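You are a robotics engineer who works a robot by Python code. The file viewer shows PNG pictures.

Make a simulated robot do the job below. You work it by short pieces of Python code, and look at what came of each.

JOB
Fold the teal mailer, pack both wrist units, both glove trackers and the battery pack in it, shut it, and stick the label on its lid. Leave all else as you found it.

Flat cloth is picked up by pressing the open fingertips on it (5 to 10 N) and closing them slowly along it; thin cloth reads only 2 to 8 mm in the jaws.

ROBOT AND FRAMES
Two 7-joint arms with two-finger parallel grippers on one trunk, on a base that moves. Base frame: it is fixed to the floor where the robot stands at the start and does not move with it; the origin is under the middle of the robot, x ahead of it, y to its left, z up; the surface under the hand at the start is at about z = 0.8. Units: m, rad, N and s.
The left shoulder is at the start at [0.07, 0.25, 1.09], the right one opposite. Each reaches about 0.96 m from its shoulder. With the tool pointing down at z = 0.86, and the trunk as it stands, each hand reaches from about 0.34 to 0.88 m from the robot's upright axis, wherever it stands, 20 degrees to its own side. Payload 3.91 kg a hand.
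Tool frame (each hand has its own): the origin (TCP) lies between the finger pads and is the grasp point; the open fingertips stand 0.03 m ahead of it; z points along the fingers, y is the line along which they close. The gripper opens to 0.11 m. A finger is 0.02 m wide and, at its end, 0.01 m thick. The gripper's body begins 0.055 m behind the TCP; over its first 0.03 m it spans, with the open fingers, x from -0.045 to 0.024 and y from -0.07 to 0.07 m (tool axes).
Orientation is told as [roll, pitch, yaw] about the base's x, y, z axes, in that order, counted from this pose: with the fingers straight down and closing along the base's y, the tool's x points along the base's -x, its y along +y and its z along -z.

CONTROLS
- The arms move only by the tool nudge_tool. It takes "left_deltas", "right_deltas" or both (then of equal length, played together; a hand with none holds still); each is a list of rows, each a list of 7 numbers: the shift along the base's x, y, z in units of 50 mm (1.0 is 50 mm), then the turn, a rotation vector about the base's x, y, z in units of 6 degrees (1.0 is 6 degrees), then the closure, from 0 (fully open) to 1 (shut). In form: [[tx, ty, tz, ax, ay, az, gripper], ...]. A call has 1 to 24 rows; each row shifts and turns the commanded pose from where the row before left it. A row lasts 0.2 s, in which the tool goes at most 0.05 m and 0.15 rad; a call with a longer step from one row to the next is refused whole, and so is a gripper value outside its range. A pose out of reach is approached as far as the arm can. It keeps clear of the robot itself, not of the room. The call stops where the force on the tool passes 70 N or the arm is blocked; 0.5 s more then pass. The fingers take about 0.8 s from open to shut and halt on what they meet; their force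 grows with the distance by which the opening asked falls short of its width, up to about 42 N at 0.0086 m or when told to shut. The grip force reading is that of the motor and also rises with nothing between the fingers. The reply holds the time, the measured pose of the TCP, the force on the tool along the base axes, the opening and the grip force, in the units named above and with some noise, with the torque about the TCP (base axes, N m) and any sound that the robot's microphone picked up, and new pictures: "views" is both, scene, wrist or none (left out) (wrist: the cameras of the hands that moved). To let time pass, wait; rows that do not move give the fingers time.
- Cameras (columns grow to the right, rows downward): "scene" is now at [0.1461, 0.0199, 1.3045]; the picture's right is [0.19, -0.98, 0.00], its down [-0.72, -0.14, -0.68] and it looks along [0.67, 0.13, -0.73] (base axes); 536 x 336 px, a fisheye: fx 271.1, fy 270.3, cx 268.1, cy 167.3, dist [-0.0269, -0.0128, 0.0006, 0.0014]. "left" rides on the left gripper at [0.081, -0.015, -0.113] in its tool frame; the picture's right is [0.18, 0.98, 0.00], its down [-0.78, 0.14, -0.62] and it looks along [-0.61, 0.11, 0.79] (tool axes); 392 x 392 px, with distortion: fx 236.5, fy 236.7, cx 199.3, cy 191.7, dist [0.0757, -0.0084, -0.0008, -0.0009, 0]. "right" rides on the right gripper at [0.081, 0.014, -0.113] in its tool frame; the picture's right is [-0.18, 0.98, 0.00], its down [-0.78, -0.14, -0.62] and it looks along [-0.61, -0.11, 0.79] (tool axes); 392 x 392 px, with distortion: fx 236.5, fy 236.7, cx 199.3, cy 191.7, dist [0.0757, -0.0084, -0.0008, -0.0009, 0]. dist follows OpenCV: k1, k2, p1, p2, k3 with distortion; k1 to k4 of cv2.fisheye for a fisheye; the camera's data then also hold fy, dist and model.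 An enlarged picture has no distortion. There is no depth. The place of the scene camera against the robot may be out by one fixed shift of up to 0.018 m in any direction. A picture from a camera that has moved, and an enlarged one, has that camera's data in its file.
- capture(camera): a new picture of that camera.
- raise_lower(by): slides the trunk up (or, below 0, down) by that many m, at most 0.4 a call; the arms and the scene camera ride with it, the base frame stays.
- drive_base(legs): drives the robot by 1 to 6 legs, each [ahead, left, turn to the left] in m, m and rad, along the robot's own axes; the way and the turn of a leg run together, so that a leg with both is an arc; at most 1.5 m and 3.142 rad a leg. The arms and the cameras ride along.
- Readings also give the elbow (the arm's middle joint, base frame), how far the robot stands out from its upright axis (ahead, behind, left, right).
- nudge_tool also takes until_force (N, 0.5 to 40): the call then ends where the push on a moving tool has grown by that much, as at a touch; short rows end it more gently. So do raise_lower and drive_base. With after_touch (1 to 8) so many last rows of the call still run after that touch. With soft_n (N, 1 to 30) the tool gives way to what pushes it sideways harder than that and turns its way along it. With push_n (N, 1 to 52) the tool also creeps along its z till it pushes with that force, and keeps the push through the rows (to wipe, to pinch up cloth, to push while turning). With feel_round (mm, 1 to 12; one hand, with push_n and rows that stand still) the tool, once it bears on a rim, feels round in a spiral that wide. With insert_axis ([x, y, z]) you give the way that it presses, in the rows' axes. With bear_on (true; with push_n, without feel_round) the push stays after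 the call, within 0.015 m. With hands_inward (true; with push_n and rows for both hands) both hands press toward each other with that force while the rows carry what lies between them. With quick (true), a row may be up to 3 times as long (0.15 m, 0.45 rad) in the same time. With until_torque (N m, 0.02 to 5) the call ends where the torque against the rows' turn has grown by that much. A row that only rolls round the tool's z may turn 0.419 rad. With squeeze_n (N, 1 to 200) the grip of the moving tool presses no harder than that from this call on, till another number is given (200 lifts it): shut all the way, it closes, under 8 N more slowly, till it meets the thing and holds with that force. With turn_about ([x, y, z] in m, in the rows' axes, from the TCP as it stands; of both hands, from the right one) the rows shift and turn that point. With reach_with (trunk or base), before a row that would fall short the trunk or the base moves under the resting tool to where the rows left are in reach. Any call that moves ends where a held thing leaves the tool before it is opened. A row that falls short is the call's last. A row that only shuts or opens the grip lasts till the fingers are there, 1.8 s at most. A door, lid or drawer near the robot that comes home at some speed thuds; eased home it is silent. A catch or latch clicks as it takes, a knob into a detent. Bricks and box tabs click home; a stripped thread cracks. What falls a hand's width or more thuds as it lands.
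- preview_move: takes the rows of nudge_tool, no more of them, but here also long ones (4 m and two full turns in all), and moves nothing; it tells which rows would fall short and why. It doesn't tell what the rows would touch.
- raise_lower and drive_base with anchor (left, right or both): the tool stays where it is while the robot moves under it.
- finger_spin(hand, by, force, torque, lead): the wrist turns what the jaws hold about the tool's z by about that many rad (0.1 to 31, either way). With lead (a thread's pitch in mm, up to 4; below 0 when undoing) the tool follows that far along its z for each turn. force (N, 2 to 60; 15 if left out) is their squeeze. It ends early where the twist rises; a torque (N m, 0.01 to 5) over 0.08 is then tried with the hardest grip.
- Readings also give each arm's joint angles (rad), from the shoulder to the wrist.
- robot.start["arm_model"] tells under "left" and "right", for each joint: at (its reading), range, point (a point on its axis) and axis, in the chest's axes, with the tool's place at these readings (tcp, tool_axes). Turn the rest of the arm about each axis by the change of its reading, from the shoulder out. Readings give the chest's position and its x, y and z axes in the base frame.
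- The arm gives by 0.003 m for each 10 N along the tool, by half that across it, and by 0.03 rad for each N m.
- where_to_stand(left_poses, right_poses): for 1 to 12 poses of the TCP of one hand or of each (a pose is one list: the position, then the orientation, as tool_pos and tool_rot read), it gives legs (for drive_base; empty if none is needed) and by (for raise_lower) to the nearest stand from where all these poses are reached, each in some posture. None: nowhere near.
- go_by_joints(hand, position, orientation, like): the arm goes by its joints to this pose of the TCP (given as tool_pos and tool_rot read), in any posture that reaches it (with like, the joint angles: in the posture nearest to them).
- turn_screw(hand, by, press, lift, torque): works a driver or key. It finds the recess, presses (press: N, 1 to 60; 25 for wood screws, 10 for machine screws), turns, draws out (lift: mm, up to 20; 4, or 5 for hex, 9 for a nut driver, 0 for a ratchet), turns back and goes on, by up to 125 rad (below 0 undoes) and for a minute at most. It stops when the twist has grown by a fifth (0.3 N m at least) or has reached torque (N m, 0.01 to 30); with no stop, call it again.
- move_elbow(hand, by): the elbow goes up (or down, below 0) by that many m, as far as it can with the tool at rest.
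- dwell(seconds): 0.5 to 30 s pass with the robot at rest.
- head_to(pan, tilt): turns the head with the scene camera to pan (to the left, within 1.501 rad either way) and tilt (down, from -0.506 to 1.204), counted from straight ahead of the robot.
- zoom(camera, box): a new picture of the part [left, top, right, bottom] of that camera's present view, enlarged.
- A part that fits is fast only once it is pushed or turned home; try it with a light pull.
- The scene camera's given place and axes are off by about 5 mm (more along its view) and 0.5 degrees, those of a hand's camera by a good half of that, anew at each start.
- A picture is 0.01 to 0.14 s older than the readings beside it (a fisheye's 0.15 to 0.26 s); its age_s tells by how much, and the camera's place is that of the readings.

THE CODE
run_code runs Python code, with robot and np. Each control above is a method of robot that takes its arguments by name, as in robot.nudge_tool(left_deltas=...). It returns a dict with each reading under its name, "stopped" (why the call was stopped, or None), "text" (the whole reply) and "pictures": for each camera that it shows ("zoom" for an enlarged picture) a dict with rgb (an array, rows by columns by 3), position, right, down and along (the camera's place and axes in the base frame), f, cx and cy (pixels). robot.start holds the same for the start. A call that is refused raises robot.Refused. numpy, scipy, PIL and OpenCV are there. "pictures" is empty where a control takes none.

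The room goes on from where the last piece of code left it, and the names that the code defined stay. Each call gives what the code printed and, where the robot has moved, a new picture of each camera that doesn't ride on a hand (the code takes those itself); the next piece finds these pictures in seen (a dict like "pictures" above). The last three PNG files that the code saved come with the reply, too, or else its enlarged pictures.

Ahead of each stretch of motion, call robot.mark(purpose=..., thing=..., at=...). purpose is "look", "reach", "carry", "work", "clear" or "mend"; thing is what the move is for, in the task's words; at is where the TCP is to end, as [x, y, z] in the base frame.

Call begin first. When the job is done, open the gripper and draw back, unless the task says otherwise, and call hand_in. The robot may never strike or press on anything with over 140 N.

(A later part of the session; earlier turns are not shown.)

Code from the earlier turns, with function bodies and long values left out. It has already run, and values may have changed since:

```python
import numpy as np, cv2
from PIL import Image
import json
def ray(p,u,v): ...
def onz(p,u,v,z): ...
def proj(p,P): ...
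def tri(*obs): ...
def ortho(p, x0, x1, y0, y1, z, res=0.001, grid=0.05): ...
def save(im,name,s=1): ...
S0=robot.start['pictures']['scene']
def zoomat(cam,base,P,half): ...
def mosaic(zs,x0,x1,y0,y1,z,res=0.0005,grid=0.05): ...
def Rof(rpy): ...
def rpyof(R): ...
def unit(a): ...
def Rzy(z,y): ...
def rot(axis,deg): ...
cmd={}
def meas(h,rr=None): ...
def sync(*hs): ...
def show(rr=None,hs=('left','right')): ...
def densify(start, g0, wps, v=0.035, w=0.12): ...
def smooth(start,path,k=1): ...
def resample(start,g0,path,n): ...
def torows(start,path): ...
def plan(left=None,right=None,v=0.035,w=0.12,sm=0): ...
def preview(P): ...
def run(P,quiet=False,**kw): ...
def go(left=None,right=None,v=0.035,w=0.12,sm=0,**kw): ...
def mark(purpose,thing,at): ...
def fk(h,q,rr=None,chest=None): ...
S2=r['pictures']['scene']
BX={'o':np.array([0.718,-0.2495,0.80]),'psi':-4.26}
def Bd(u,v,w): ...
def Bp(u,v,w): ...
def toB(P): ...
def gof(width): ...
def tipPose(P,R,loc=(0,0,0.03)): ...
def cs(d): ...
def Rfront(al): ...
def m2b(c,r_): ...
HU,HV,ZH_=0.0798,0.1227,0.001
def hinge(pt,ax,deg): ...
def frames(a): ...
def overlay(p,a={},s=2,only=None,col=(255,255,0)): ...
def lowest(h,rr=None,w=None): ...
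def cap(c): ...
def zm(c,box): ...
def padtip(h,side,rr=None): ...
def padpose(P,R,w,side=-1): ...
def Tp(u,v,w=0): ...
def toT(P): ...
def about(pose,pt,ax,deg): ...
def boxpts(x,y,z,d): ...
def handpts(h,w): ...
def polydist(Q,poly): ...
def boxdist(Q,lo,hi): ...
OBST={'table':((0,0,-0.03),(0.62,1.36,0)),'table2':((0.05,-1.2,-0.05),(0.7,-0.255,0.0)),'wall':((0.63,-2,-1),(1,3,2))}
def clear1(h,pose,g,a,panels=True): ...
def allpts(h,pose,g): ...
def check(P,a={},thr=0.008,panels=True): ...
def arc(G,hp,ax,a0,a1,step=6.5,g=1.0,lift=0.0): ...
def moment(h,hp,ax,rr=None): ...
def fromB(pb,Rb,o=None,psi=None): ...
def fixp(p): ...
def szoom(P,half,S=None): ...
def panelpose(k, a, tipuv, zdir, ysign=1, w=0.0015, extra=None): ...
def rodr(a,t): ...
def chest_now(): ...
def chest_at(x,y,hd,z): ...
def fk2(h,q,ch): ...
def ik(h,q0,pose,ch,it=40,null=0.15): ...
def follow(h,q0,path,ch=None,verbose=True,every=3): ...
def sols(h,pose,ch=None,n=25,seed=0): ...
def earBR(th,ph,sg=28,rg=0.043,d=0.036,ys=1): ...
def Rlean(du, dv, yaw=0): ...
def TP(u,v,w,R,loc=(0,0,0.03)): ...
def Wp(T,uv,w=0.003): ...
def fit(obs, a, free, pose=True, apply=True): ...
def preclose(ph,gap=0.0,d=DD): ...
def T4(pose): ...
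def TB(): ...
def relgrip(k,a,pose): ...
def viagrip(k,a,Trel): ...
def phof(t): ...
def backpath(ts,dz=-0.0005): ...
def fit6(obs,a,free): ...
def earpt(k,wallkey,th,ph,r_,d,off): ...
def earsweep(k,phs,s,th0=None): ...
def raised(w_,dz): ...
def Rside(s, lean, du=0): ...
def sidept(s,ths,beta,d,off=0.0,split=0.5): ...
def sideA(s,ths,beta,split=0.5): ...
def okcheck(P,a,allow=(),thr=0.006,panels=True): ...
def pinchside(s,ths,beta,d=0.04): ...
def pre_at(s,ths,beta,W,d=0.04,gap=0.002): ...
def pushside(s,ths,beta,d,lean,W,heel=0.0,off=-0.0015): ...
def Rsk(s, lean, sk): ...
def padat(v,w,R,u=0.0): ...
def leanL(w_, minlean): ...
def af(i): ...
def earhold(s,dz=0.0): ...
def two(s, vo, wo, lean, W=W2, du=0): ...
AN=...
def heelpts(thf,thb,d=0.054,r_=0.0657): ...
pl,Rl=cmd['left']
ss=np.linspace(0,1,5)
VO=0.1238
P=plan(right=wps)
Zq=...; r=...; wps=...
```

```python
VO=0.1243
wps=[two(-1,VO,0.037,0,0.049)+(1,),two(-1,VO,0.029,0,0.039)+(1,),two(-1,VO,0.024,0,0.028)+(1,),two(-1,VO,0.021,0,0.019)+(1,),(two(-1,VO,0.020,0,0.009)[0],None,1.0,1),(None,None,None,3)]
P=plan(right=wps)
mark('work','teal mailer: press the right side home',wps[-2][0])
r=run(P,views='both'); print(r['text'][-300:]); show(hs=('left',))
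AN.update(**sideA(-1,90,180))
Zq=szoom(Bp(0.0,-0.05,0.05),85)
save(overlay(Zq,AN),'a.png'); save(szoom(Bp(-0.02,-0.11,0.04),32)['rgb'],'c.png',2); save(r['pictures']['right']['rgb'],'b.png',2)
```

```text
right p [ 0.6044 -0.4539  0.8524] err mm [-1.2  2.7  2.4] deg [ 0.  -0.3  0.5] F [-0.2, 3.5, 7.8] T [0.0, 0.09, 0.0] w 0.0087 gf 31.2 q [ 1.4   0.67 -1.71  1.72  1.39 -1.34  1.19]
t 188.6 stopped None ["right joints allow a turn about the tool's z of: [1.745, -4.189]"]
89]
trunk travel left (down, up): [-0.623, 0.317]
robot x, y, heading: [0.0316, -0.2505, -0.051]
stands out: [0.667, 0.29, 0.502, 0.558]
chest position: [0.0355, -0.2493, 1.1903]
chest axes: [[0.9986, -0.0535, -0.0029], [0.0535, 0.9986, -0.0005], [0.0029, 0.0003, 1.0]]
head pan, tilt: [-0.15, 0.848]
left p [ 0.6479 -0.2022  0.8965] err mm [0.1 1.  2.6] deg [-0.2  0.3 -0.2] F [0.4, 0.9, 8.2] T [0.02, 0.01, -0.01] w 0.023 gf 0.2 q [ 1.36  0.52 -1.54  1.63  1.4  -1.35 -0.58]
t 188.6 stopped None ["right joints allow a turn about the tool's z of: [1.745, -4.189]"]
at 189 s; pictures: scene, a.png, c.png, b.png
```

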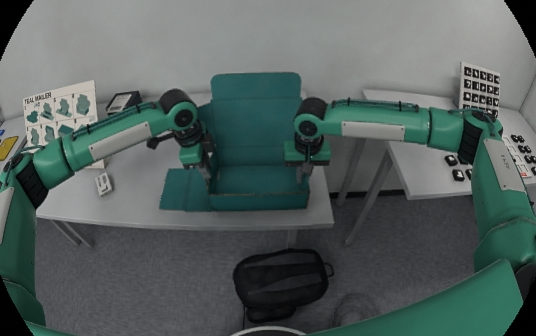

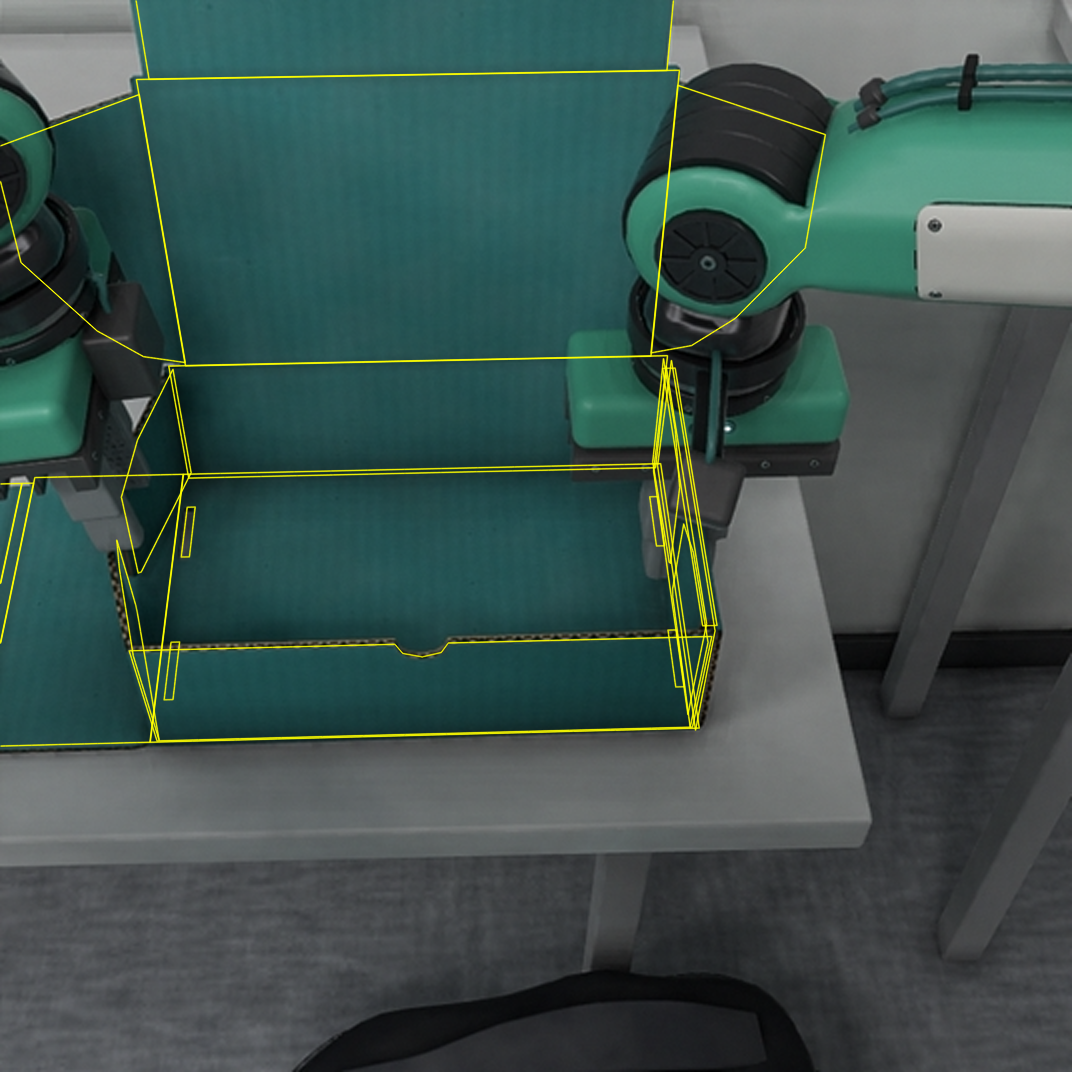

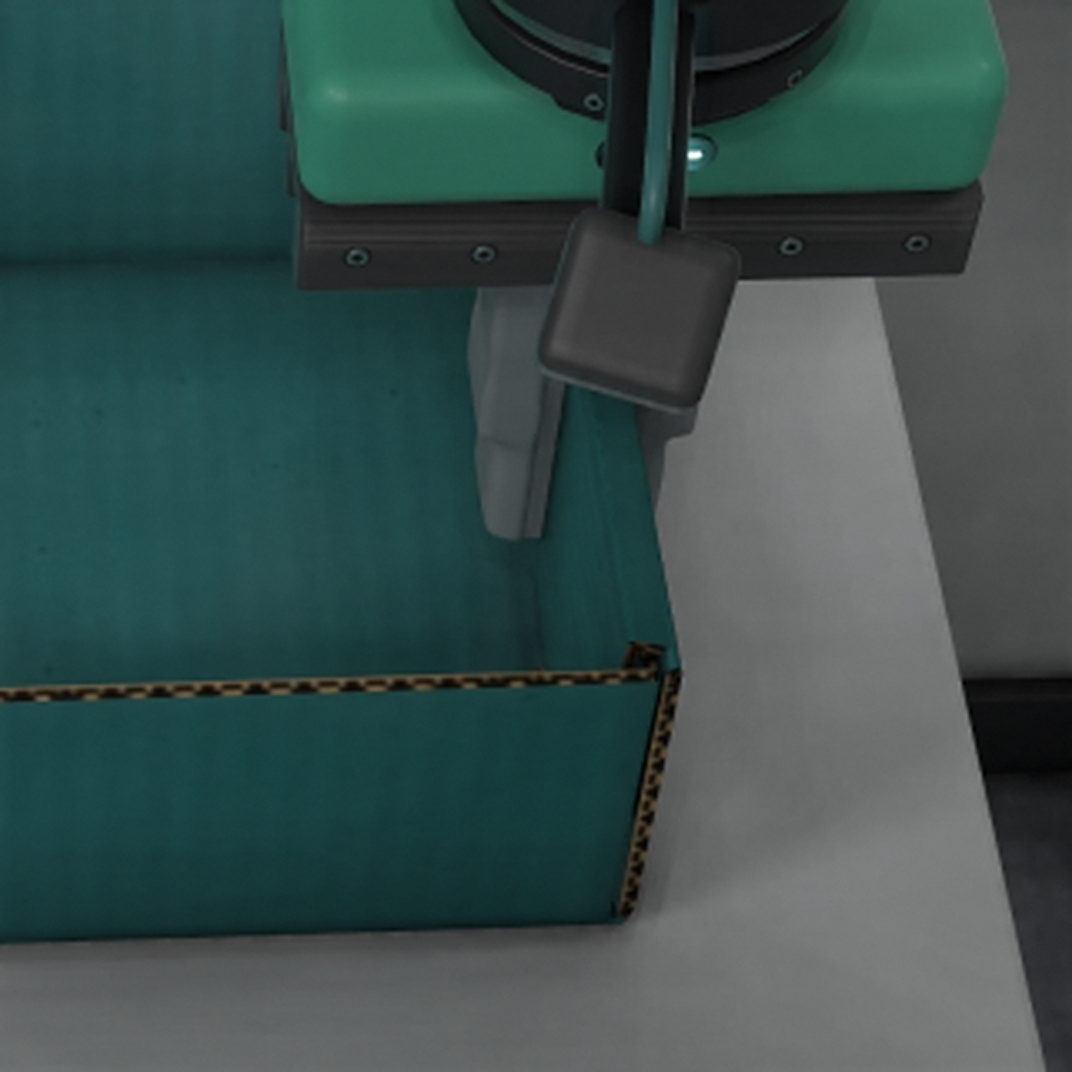

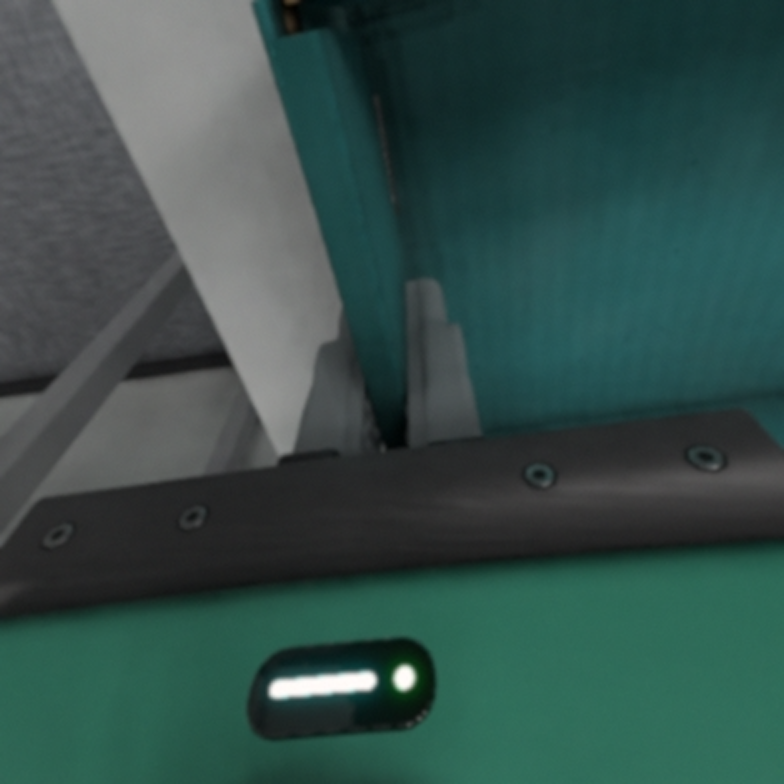

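```python
print(r['text'])
save(zm('right',[150,20,240,140])['rgb'],'a.png',2.5)
save(zm('left',[100,100,300,260])['rgb'],'b.png',2)
```

```text
time: 188.6
left_tool_pos: [0.6479, -0.2022, 0.8965]
left_tool_rot: [0.066, -0.144, -1.751]
left_ft_force: [0.4, 0.9, 8.2]
left_mean force: [0.7, 0.36, 8.58]
left_wrist_torque: [0.02, 0.01, -0.01]
left_gripper_width: 0.023
left_gripper_force: 0.2
left_joint angles: [1.356, 0.518, -1.541, 1.632, 1.398, -1.349, -0.578]
left_elbow: [0.4765, 0.159, 1.1131]
right_tool_pos: [0.6044, -0.4539, 0.8524]
right_tool_rot: [0.001, -0.005, -0.164]
right_ft_force: [-0.2, 3.5, 7.8]
right_mean force: [-0.64, 3.78, 8.52]
right_wrist_torque: [0.0, 0.09, 0.0]
right_gripper_width: 0.0087
right_gripper_force: 31.2
right_joint angles: [1.395, 0.668, -1.712, 1.719, 1.386, -1.342, 1.194]
right_elbow: [0.3996, -0.75, 1.1297]
right joints allow a turn about the tool's z of: [1.745, -4.189]
trunk travel left (down, up): [-0.623, 0.317]
robot x, y, heading: [0.0316, -0.2505, -0.051]
stands out: [0.667, 0.29, 0.502, 0.558]
chest position: [0.0355, -0.2493, 1.1903]
chest axes: [[0.9986, -0.0535, -0.0029], [0.0535, 0.9986, -0.0005], [0.0029, 0.0003, 1.0]]
head pan, tilt: [-0.15, 0.848]
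at 189 s; pictures: a.png, b.png
```

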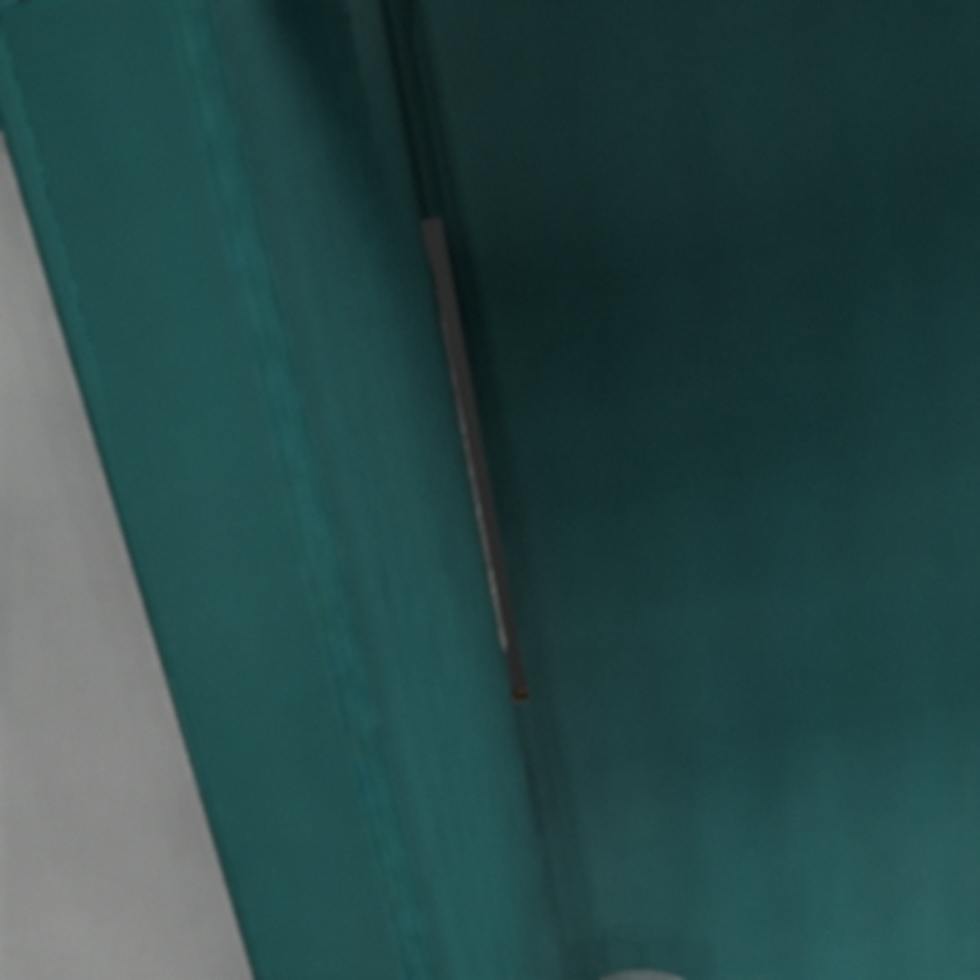

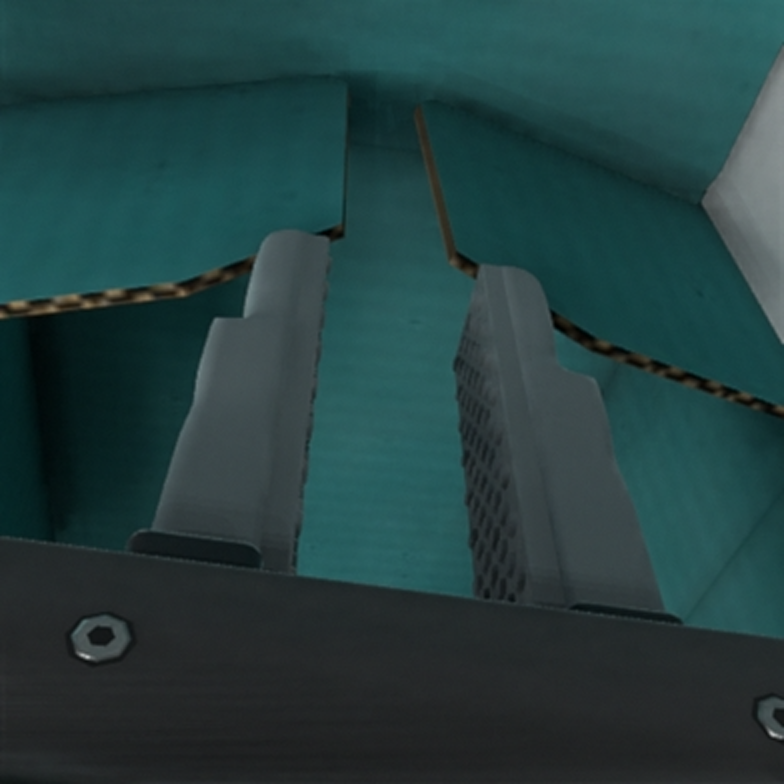

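```python
p0,R0_=cmd['right']
mark('work','teal mailer: check that the right side holds',p0)
r=go(right=[(None,None,None,2)])
r=go(right=[(p0+Bd(0,0.003,0.002),None,gof(0.024),1),(None,None,None,3)],views='both')
save(zm('right',[130,10,270,200])['rgb'],'a.png',2.5)
```

```text
right p [ 0.6044 -0.4539  0.8524] err mm [-1.2  2.7  2.4] deg [-0.  -0.3  0.5] F [-0.5, 4.2, 8.6] T [-0.04, 0.06, 0.05] w 0.0087 gf 31.4 q [ 1.4   0.67 -1.71  1.72  1.39 -1.34  1.2 ]
t 189.1 stopped None ["right joints allow a turn about the tool's z of: [1.745, -4.189]"]
right p [ 0.6029 -0.4543  0.8514] err mm [-3.2 -0.7 -0.6] deg [ 0.  -0.2  0.5] F [0.9, 1.9, -0.1] T [0.03, -0.02, 0.03] w 0.0239 gf 0.8 q [ 1.41  0.67 -1.73  1.72  1.4  -1.33  1.2 ]
t 190.7 stopped None ["right joints allow a turn about the tool's z of: [1.745, -4.189]"]
at 191 s; pictures: scene, a.png
```

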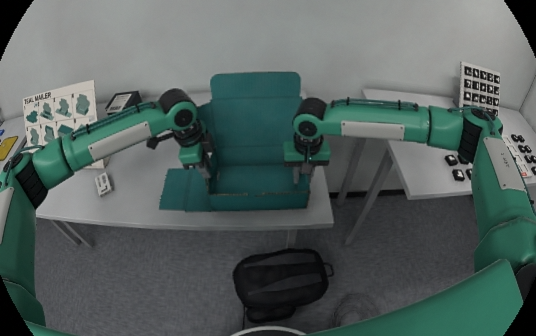

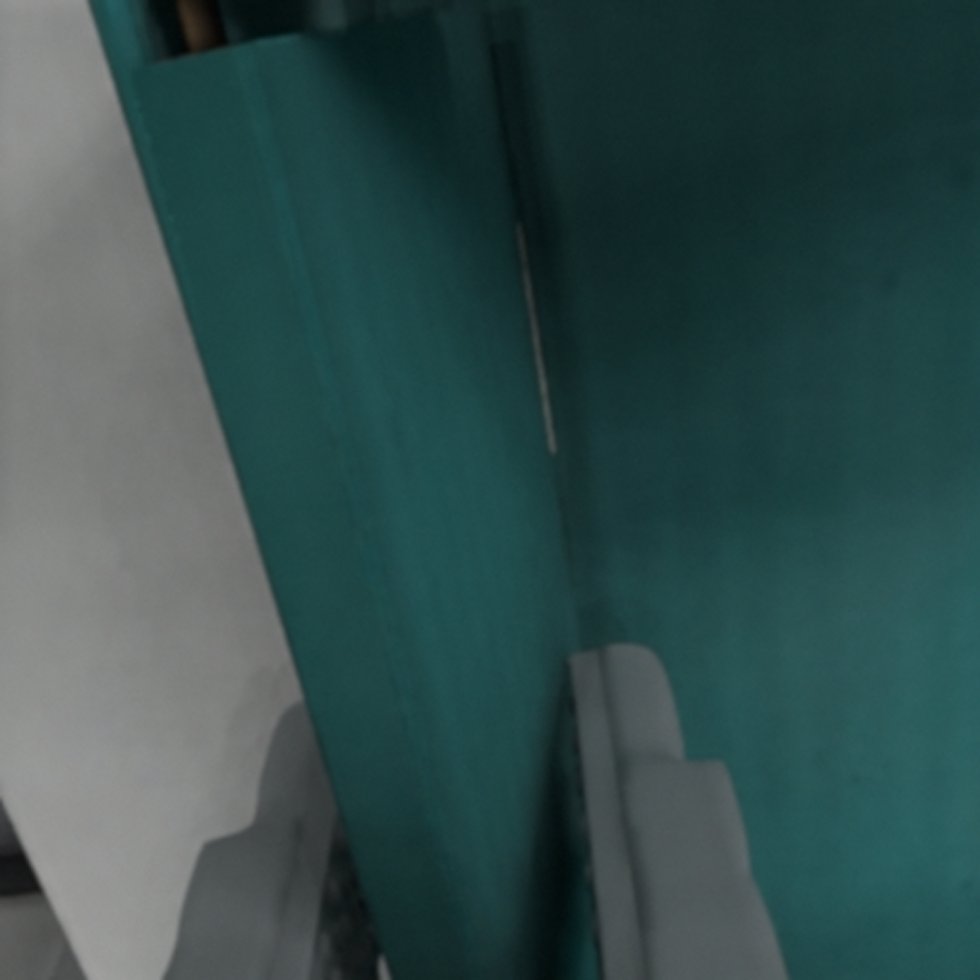

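```python
sync('right')
Rt=Rsk(-1,0,30)
def wallgrip(s,u,w,R,dv=0.0): return TP(u,s*(0.1197+dv),w,R)
wps=[wallgrip(-1,0.003,0.024,Rsk(-1,0,10),-0.004)+(gof(0.017),1),wallgrip(-1,0.008,0.027,Rt,-0.004)+(gof(0.017),3),wallgrip(-1,0.008,0.027,Rt)+(1.0,1),(None,None,None,4)]
P=plan(right=wps)
if okcheck(P,AN,allow=('iR','sR','tR','eFR','eBR'),thr=0.003):
    mark('work','teal mailer: press the right tabs home',wallgrip(-1,0.008,0.015,Rt)[0])
    r=run(P,squeeze_n=8)
    save(zm('right',[130,10,270,200])['rgb'],'a.png',2.5)
    r=go(right=[(cmd['right'][0]-[0,0,0.022],None,None,11)],until_force=30,views='both'); print(r['text'][-400:]); print(toB(meas('right')[0]+0.03*meas('right')[1][:,2])); show(hs=('left',))
    save(zm('right',[130,10,270,200])['rgb'],'b.png',2.5); save(szoom(Bp(-0.02,-0.11,0.04),32)['rgb'],'c.png',2)
```

```text
right p [ 0.5999 -0.4544  0.8539] err mm [1.2 0.9 0.9] deg [ 0.3 -0.1  0.1] F [-0.1, 0.3, 2.6] T [0.06, 0.01, 0.21] w 0.0092 gf 16.4 q [ 1.38  0.73 -1.82  2.    0.73 -1.26  1.61]
t 192.8 stopped None ["right joints allow a turn about the tool's z of: [2.793, -5.061]"]
right p [ 0.6006 -0.4532  0.8433] err mm [ 1.9  2.1 12.3] deg [ 0.1 -0.2  0.2] F [-3.1, -3.1, 28.2] T [-0.12, 0.24, 0.29] w 0.0097 gf 18.2 q [ 1.36  0.72 -1.82  1.98  0.71 -1.25  1.61]
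t 195.3 stopped None ["right joints allow a turn about the tool's z of: [2.793, -5.061]", 'heard: click, click']
799, -0.7686, 1.1181]
right joints allow a turn about the tool's z of: [2.793, -5.061]
trunk travel left (down, up): [-0.623, 0.317]
robot x, y, heading: [0.0316, -0.2506, -0.051]
stands out: [0.667, 0.29, 0.501, 0.576]
chest position: [0.0345, -0.2491, 1.1881]
chest axes: [[0.9986, -0.0537, -0.0014], [0.0537, 0.9986, -0.0001], [0.0014, 0.0, 1.0]]
head pan, tilt: [-0.15, 0.848]
heard: click, click
[ 0.00962741 -0.11722273  0.01737046]
left p [ 0.6474 -0.2019  0.8971] err mm [-0.4  1.3  3.2] deg [-0.2  0.  -0. ] F [2.6, 0.7, 5.0] T [0.06, -0.04, -0.06] w 0.023 gf 0.0 q [ 1.36  0.52 -1.54  1.63  1.4  -1.35 -0.58]
t 195.3 stopped None ["right joints allow a turn about the tool's z of: [2.793, -5.061]", 'heard: click, click']
at 195 s; pictures: scene, a.png, b.png, c.png
```

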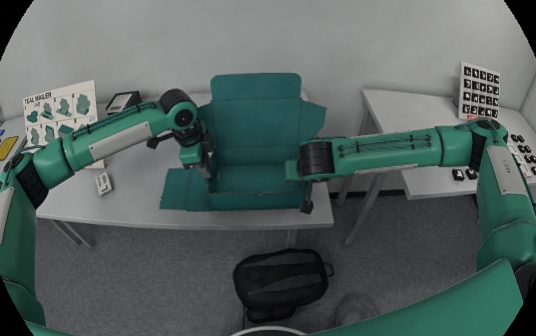

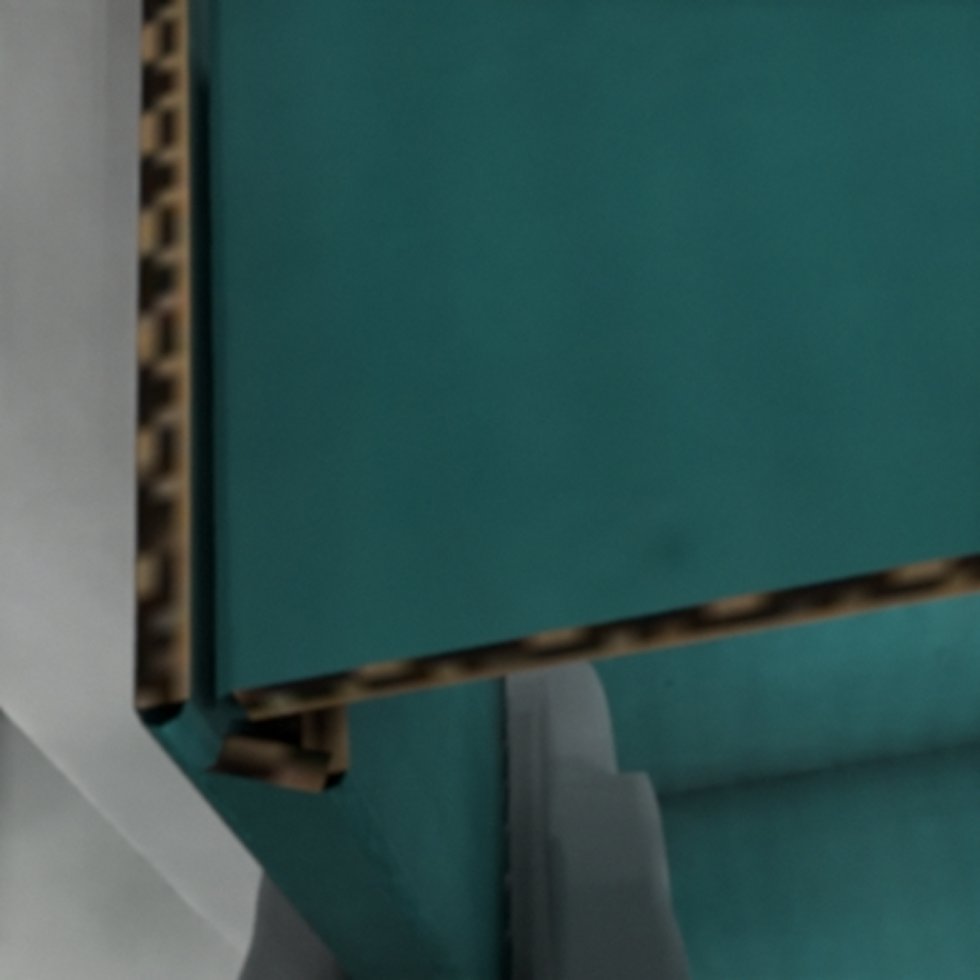

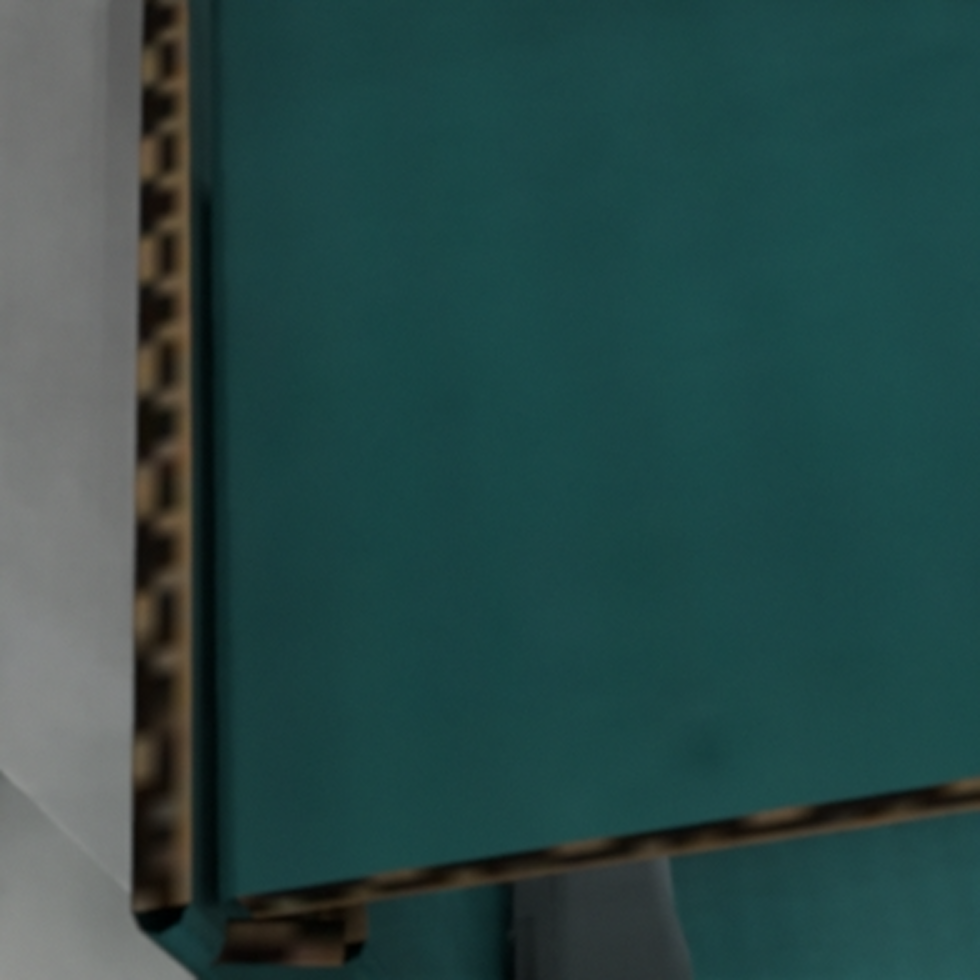

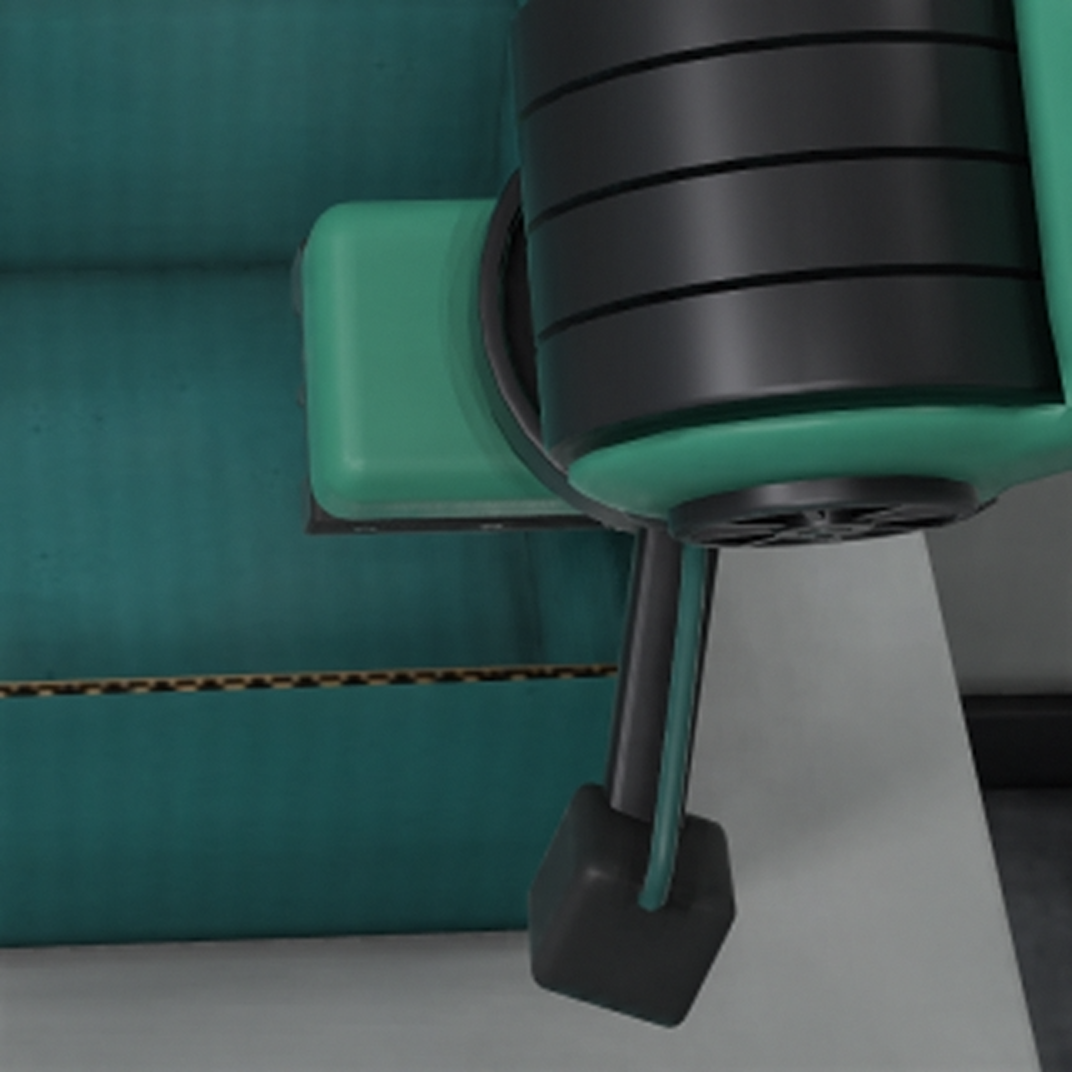

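```python
def loadpic(n):
    j=json.load(open(f'pics/{n}.json')); p={k:(np.array(v) if isinstance(v,list) else v) for k,v in j.items()}
    p['rgb']=np.array(Image.open(f'pics/{n}.png').convert('RGB')); return p
print(open('pics/002_zoom.json').read())
Zc0=fixp(loadpic('002_zoom'))
S2f=fixp(S2); S0f=fixp(S0)
for n,a_,b_ in (('TL',(97,100),(49.5,94)),('TR',(500,150),(131,80)),('BL',(85,412),(54,167)),('BR',(440,493),(135,170))):
    print(n,tri((Zc0,*a_),(S2f,*b_)))
Zp0=fixp(loadpic('012_zoom'))
print('foot',onz(Zp0,178,351,0.802),onz(Zp0,62,527,0.802))
print('printer base',onz(Zp0,255,312,0.8),onz(Zp0,303,243,0.8))
```

```text
{"position": [0.1461, 0.0199, 1.3045], "right": [0.1917, -0.9815, 0.0009], "down": [-0.7212, -0.1415, -0.6782], "along": [0.6657, 0.1294, -0.7349], "f": 837.1, "cx": 458.2, "cy": 648.4, "age_s": 0.206}
TL (array([1.03150531, 0.5628234 , 1.05864809]), [0.0010471108032063605, 0.0010471108032063853])
TR (array([0.93295046, 0.13770852, 1.06797772]), [0.0002078319027124439, 0.00020783190271225551])
BL (array([0.86268706, 0.57824627, 0.81130073]), [0.00566218237189257, 0.005662182371892775])
BR (array([0.77643868, 0.16180849, 0.82298707]), [0.003008819471489991, 0.003008819471490166])
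foot [0.98239143 0.13240867 0.802     ] [0.79528705 0.16578387 0.802     ]
printer base [1.04136927 0.09193645 0.8       ] [1.13794453 0.07113705 0.8       ]
at 195 s; pictures: none, as the robot has not moved
```

```python
OBST.update({'card1':((0.203,0.71,0),(0.40,1.155,0.09)),'card2':((0.25,0.71,0.09),(0.37,1.155,0.18)),'card3':((0.295,0.71,0.18),(0.355,1.155,0.275)),'printer':((0.455,0.685,0),(0.562,0.83,0.085)),'unitL':((0.095,0.655,0),(0.195,0.735,0.025)),'trkP':((0.335,0.595,0),(0.392,0.652,0.02))})
mark('work','teal mailer: hold it by the right wall',cmd['right'][0]+[0,0,0.009])
r=go(right=[(cmd['right'][0]+Bd(0.001,0.002,0.009),None,None,1),(None,None,None,1)],squeeze_n=200)
AN.update(front=85,back=83,eFL=76,eBL=76)
def earsweep2(k,phs):
    back=k[1]=='B'; wk='back' if back else 'front'; out=[]; As=[]
    for ph in phs:
        R=Rlean(np.interp(ph,[60,120,170],[-16,-24,-32]),10) if back else Rlean(np.interp(ph,[60,170],[-6,2]),10)
        pb=earpt(k,wk,83,ph,0.03,0.054,0.011)
        out.append(TP(*pb,R)+(1.0,)); As.append({wk:83,k:max(ph,76)})
    return out,As
phs=[58,72,86,100,114,128,142,155,168]
wB,aB=earsweep2('eBL',phs); wF,aF=earsweep2('eFL',phs)
pl,Rl=cmd['left']; sync('left')
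w0=[(pl+[0,0,0.022],None,None,1),TP(0.01,0.165,0.095,Rlean(-10,10,-45))+(1.0,),TP(0.03,0.175,0.07,wB[0][1])+(1.0,),wB[0]]
P0=plan(left=w0,sm=1); n0=len(P0['left'])
P={'left':P0['left']+densify(wB[0][:2],1.0,wB[1:]+[(None,None,None,2)])}
if okcheck(P,lambda i:AN if i<n0 else {**AN,**aB[min(i-n0+1,len(aB)-1)]},allow=('eBL','eFL'),thr=0.003):
    mark('work','teal mailer: fold the left back ear in',wB[-1][0])
    r=run(P,views='both'); show(hs=('right',))
    save(overlay(r['pictures']['left'],{**AN,**aB[-1]},only=['back','eBL','base']),'b.png')
    save(overlay(szoom(Bp(0,0,0.05),85),{**AN,**aB[-1]}),'a.png')
```

```text
right p [ 0.6007 -0.453   0.843 ] err mm [0.7 0.5 3. ] deg [-0.1 -0.4  0.2] F [-2.4, -4.6, 10.9] T [-0.03, -0.15, 0.35] w 0.009 gf 42.4 q [ 1.38  0.72 -1.84  1.98  0.71 -1.25  1.62]
t 195.9 stopped None ["right joints allow a turn about the tool's z of: [2.793, -5.061]"]
left p [ 0.6818 -0.272   0.8561] err mm [-1.1  1.1 -3.3] deg [-0.2 -0.1 -0.4] F [-0.6, 1.2, 0.2] T [0.04, -0.01, 0.0] w 0.0 gf 32.2 q [ 1.18  0.42 -1.51  1.67  0.75 -1.14  1.24]
t 202.1 stopped None ["left joints allow a turn about the tool's z of: [5.061, -2.618]"]
right p [ 0.6019 -0.4526  0.8439] err mm [1.9 0.9 3.9] deg [-0.2 -0.2 -0.5] F [-0.3, -1.6, 10.2] T [0.02, 0.33, 0.12] w 0.0089 gf 41.6 q [ 1.38  0.71 -1.84  1.98  0.71 -1.26  1.63]
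t 202.1 stopped None ["left joints allow a turn about the tool's z of: [5.061, -2.618]"]
at 202 s; pictures: scene, b.png, a.png
```

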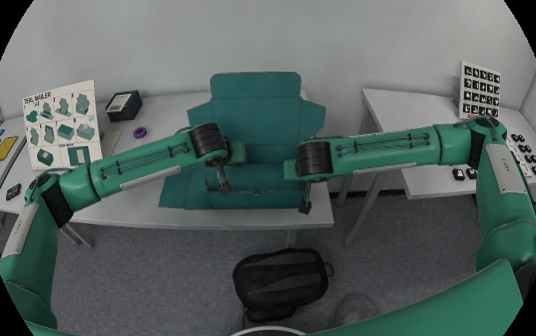

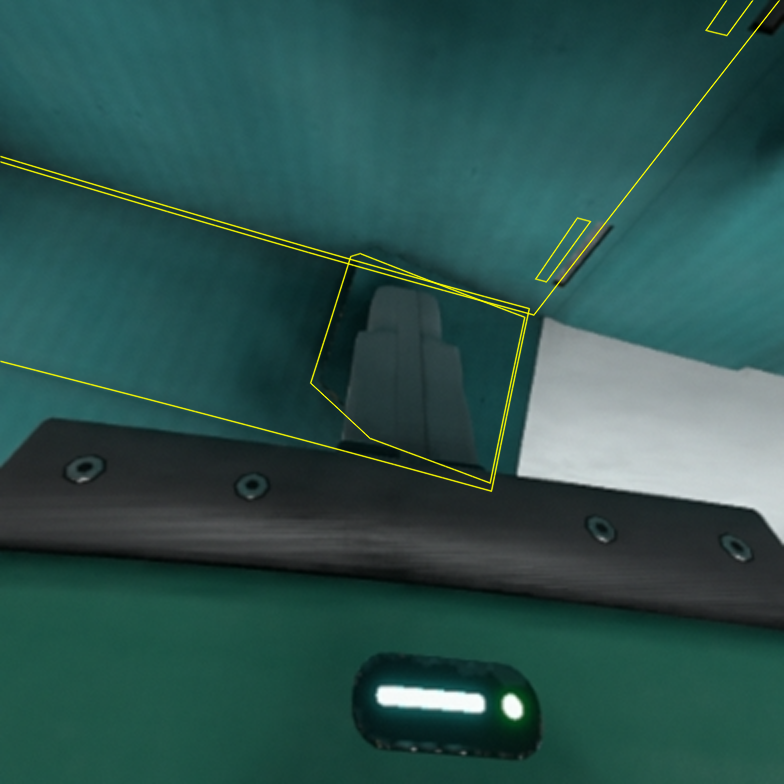

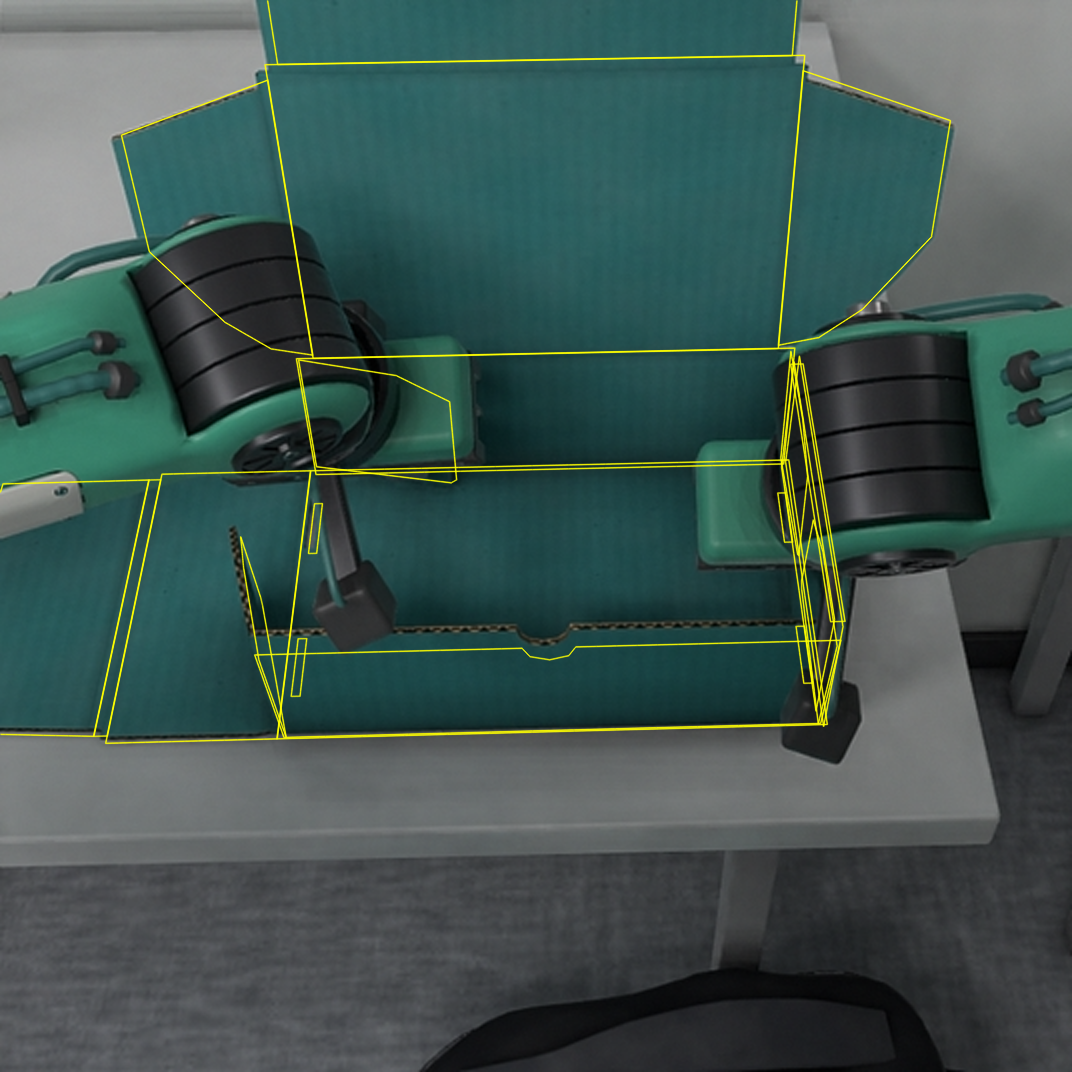

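```python
BX['o']=BX['o']+Bd(0.001,0.002,0); AN.update(front=90,back=85,eBL=88)
def earsweepF(phs):
    out=[];As=[]
    for ph in phs:
        R=Rlean(np.interp(ph,[60,170],[-6,2]),10); pb=earpt('eFL','front',89,ph,0.03,0.054,0.011)
        out.append(TP(*pb,R)+(1.0,)); As.append({'front':89,'eFL':max(ph,76)})
    return out,As
wF,aF=earsweepF(phs)
sync('left')
tr=[raised(wB[-2],0.003),raised(wB[-4],0.006),raised(wB[1],0.01),TP(0.005,0.165,0.04,Rlean(-12,10))+(1.0,),wF[0]]
P0=plan(left=tr,sm=1); n0=len(P0['left'])
P={'left':P0['left']+densify(wF[0][:2],1.0,wF[1:]+[(None,None,None,2)])}
if okcheck(P,lambda i:AN if i<n0 else {**AN,**aF[min(i-n0+1,len(aF)-1)]},allow=('eBL','eFL'),thr=0.003):
    mark('work','teal mailer: fold the left front ear in',wF[-1][0])
    r=run(P,views='wrist'); show(hs=('right',))
    save(overlay(r['pictures']['left'],{**AN,**aF[-1]},only=['front','eFL','eBL','base']),'b.png')
    AN['eFL']=88
    Rh=Rside(1,55)
    prehook=TP(0,0.298,0.015,Rh)+(1.0,)
    tr=[raised(wF[-2],0.003),raised(wF[-4],0.006),raised(wF[1],0.01),TP(-0.02,0.20,0.045,Rside(1,25))+(1.0,),TP(0,0.275,0.035,Rside(1,50))+(1.0,),prehook]
    P=plan(left=tr,sm=1)
    if okcheck(P,AN,allow=('eBL','eFL'),thr=0.004):
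        mark('reach','teal mailer: left side panel',prehook[0])
        r=run(P,views='both')
        Zq=szoom(Bp(0,0.08,0.05),85); save(overlay(Zq,AN),'a.png'); save(overlay(r['pictures']['left'],AN),'c.png')
```

```text
left p [ 0.5859 -0.2558  0.8613] err mm [ 0.5 -2.5 -0.1] deg [ 0.4 -0.1  0.4] F [0.7, 0.3, -0.4] T [-0.03, -0.01, 0.04] w 0.0 gf 32.6 q [ 1.22  0.43 -1.47  1.69  1.35 -1.42  1.12]
t 205.5 stopped None ["left joints allow a turn about the tool's z of: [4.014, -1.92]"]
right p [ 0.6019 -0.4526  0.8439] err mm [1.9 0.9 3.9] deg [-0.1 -0.2 -0.4] F [-1.9, -0.5, 10.5] T [-0.11, -0.24, 0.0] w 0.0089 gf 42.2 q [ 1.38  0.71 -1.84  1.98  0.72 -1.26  1.63]
t 205.5 stopped None ["left joints allow a turn about the tool's z of: [4.014, -1.92]"]
left p [ 0.6823 -0.0204  0.832 ] err mm [-0.8 -1.4 -0.2] deg [ 0.3  0.1 -0.2] F [0.5, -0.4, 0.6] T [-0.02, 0.0, 0.01] w 0.0 gf 32.4 q [ 0.9   0.79 -1.07  1.22  2.12 -1.29 -0.01]
t 208.5 stopped None ["left joints allow a turn about the tool's z of: [2.967, -3.142]"]
at 209 s; pictures: scene, b.png, a.png, c.png
```

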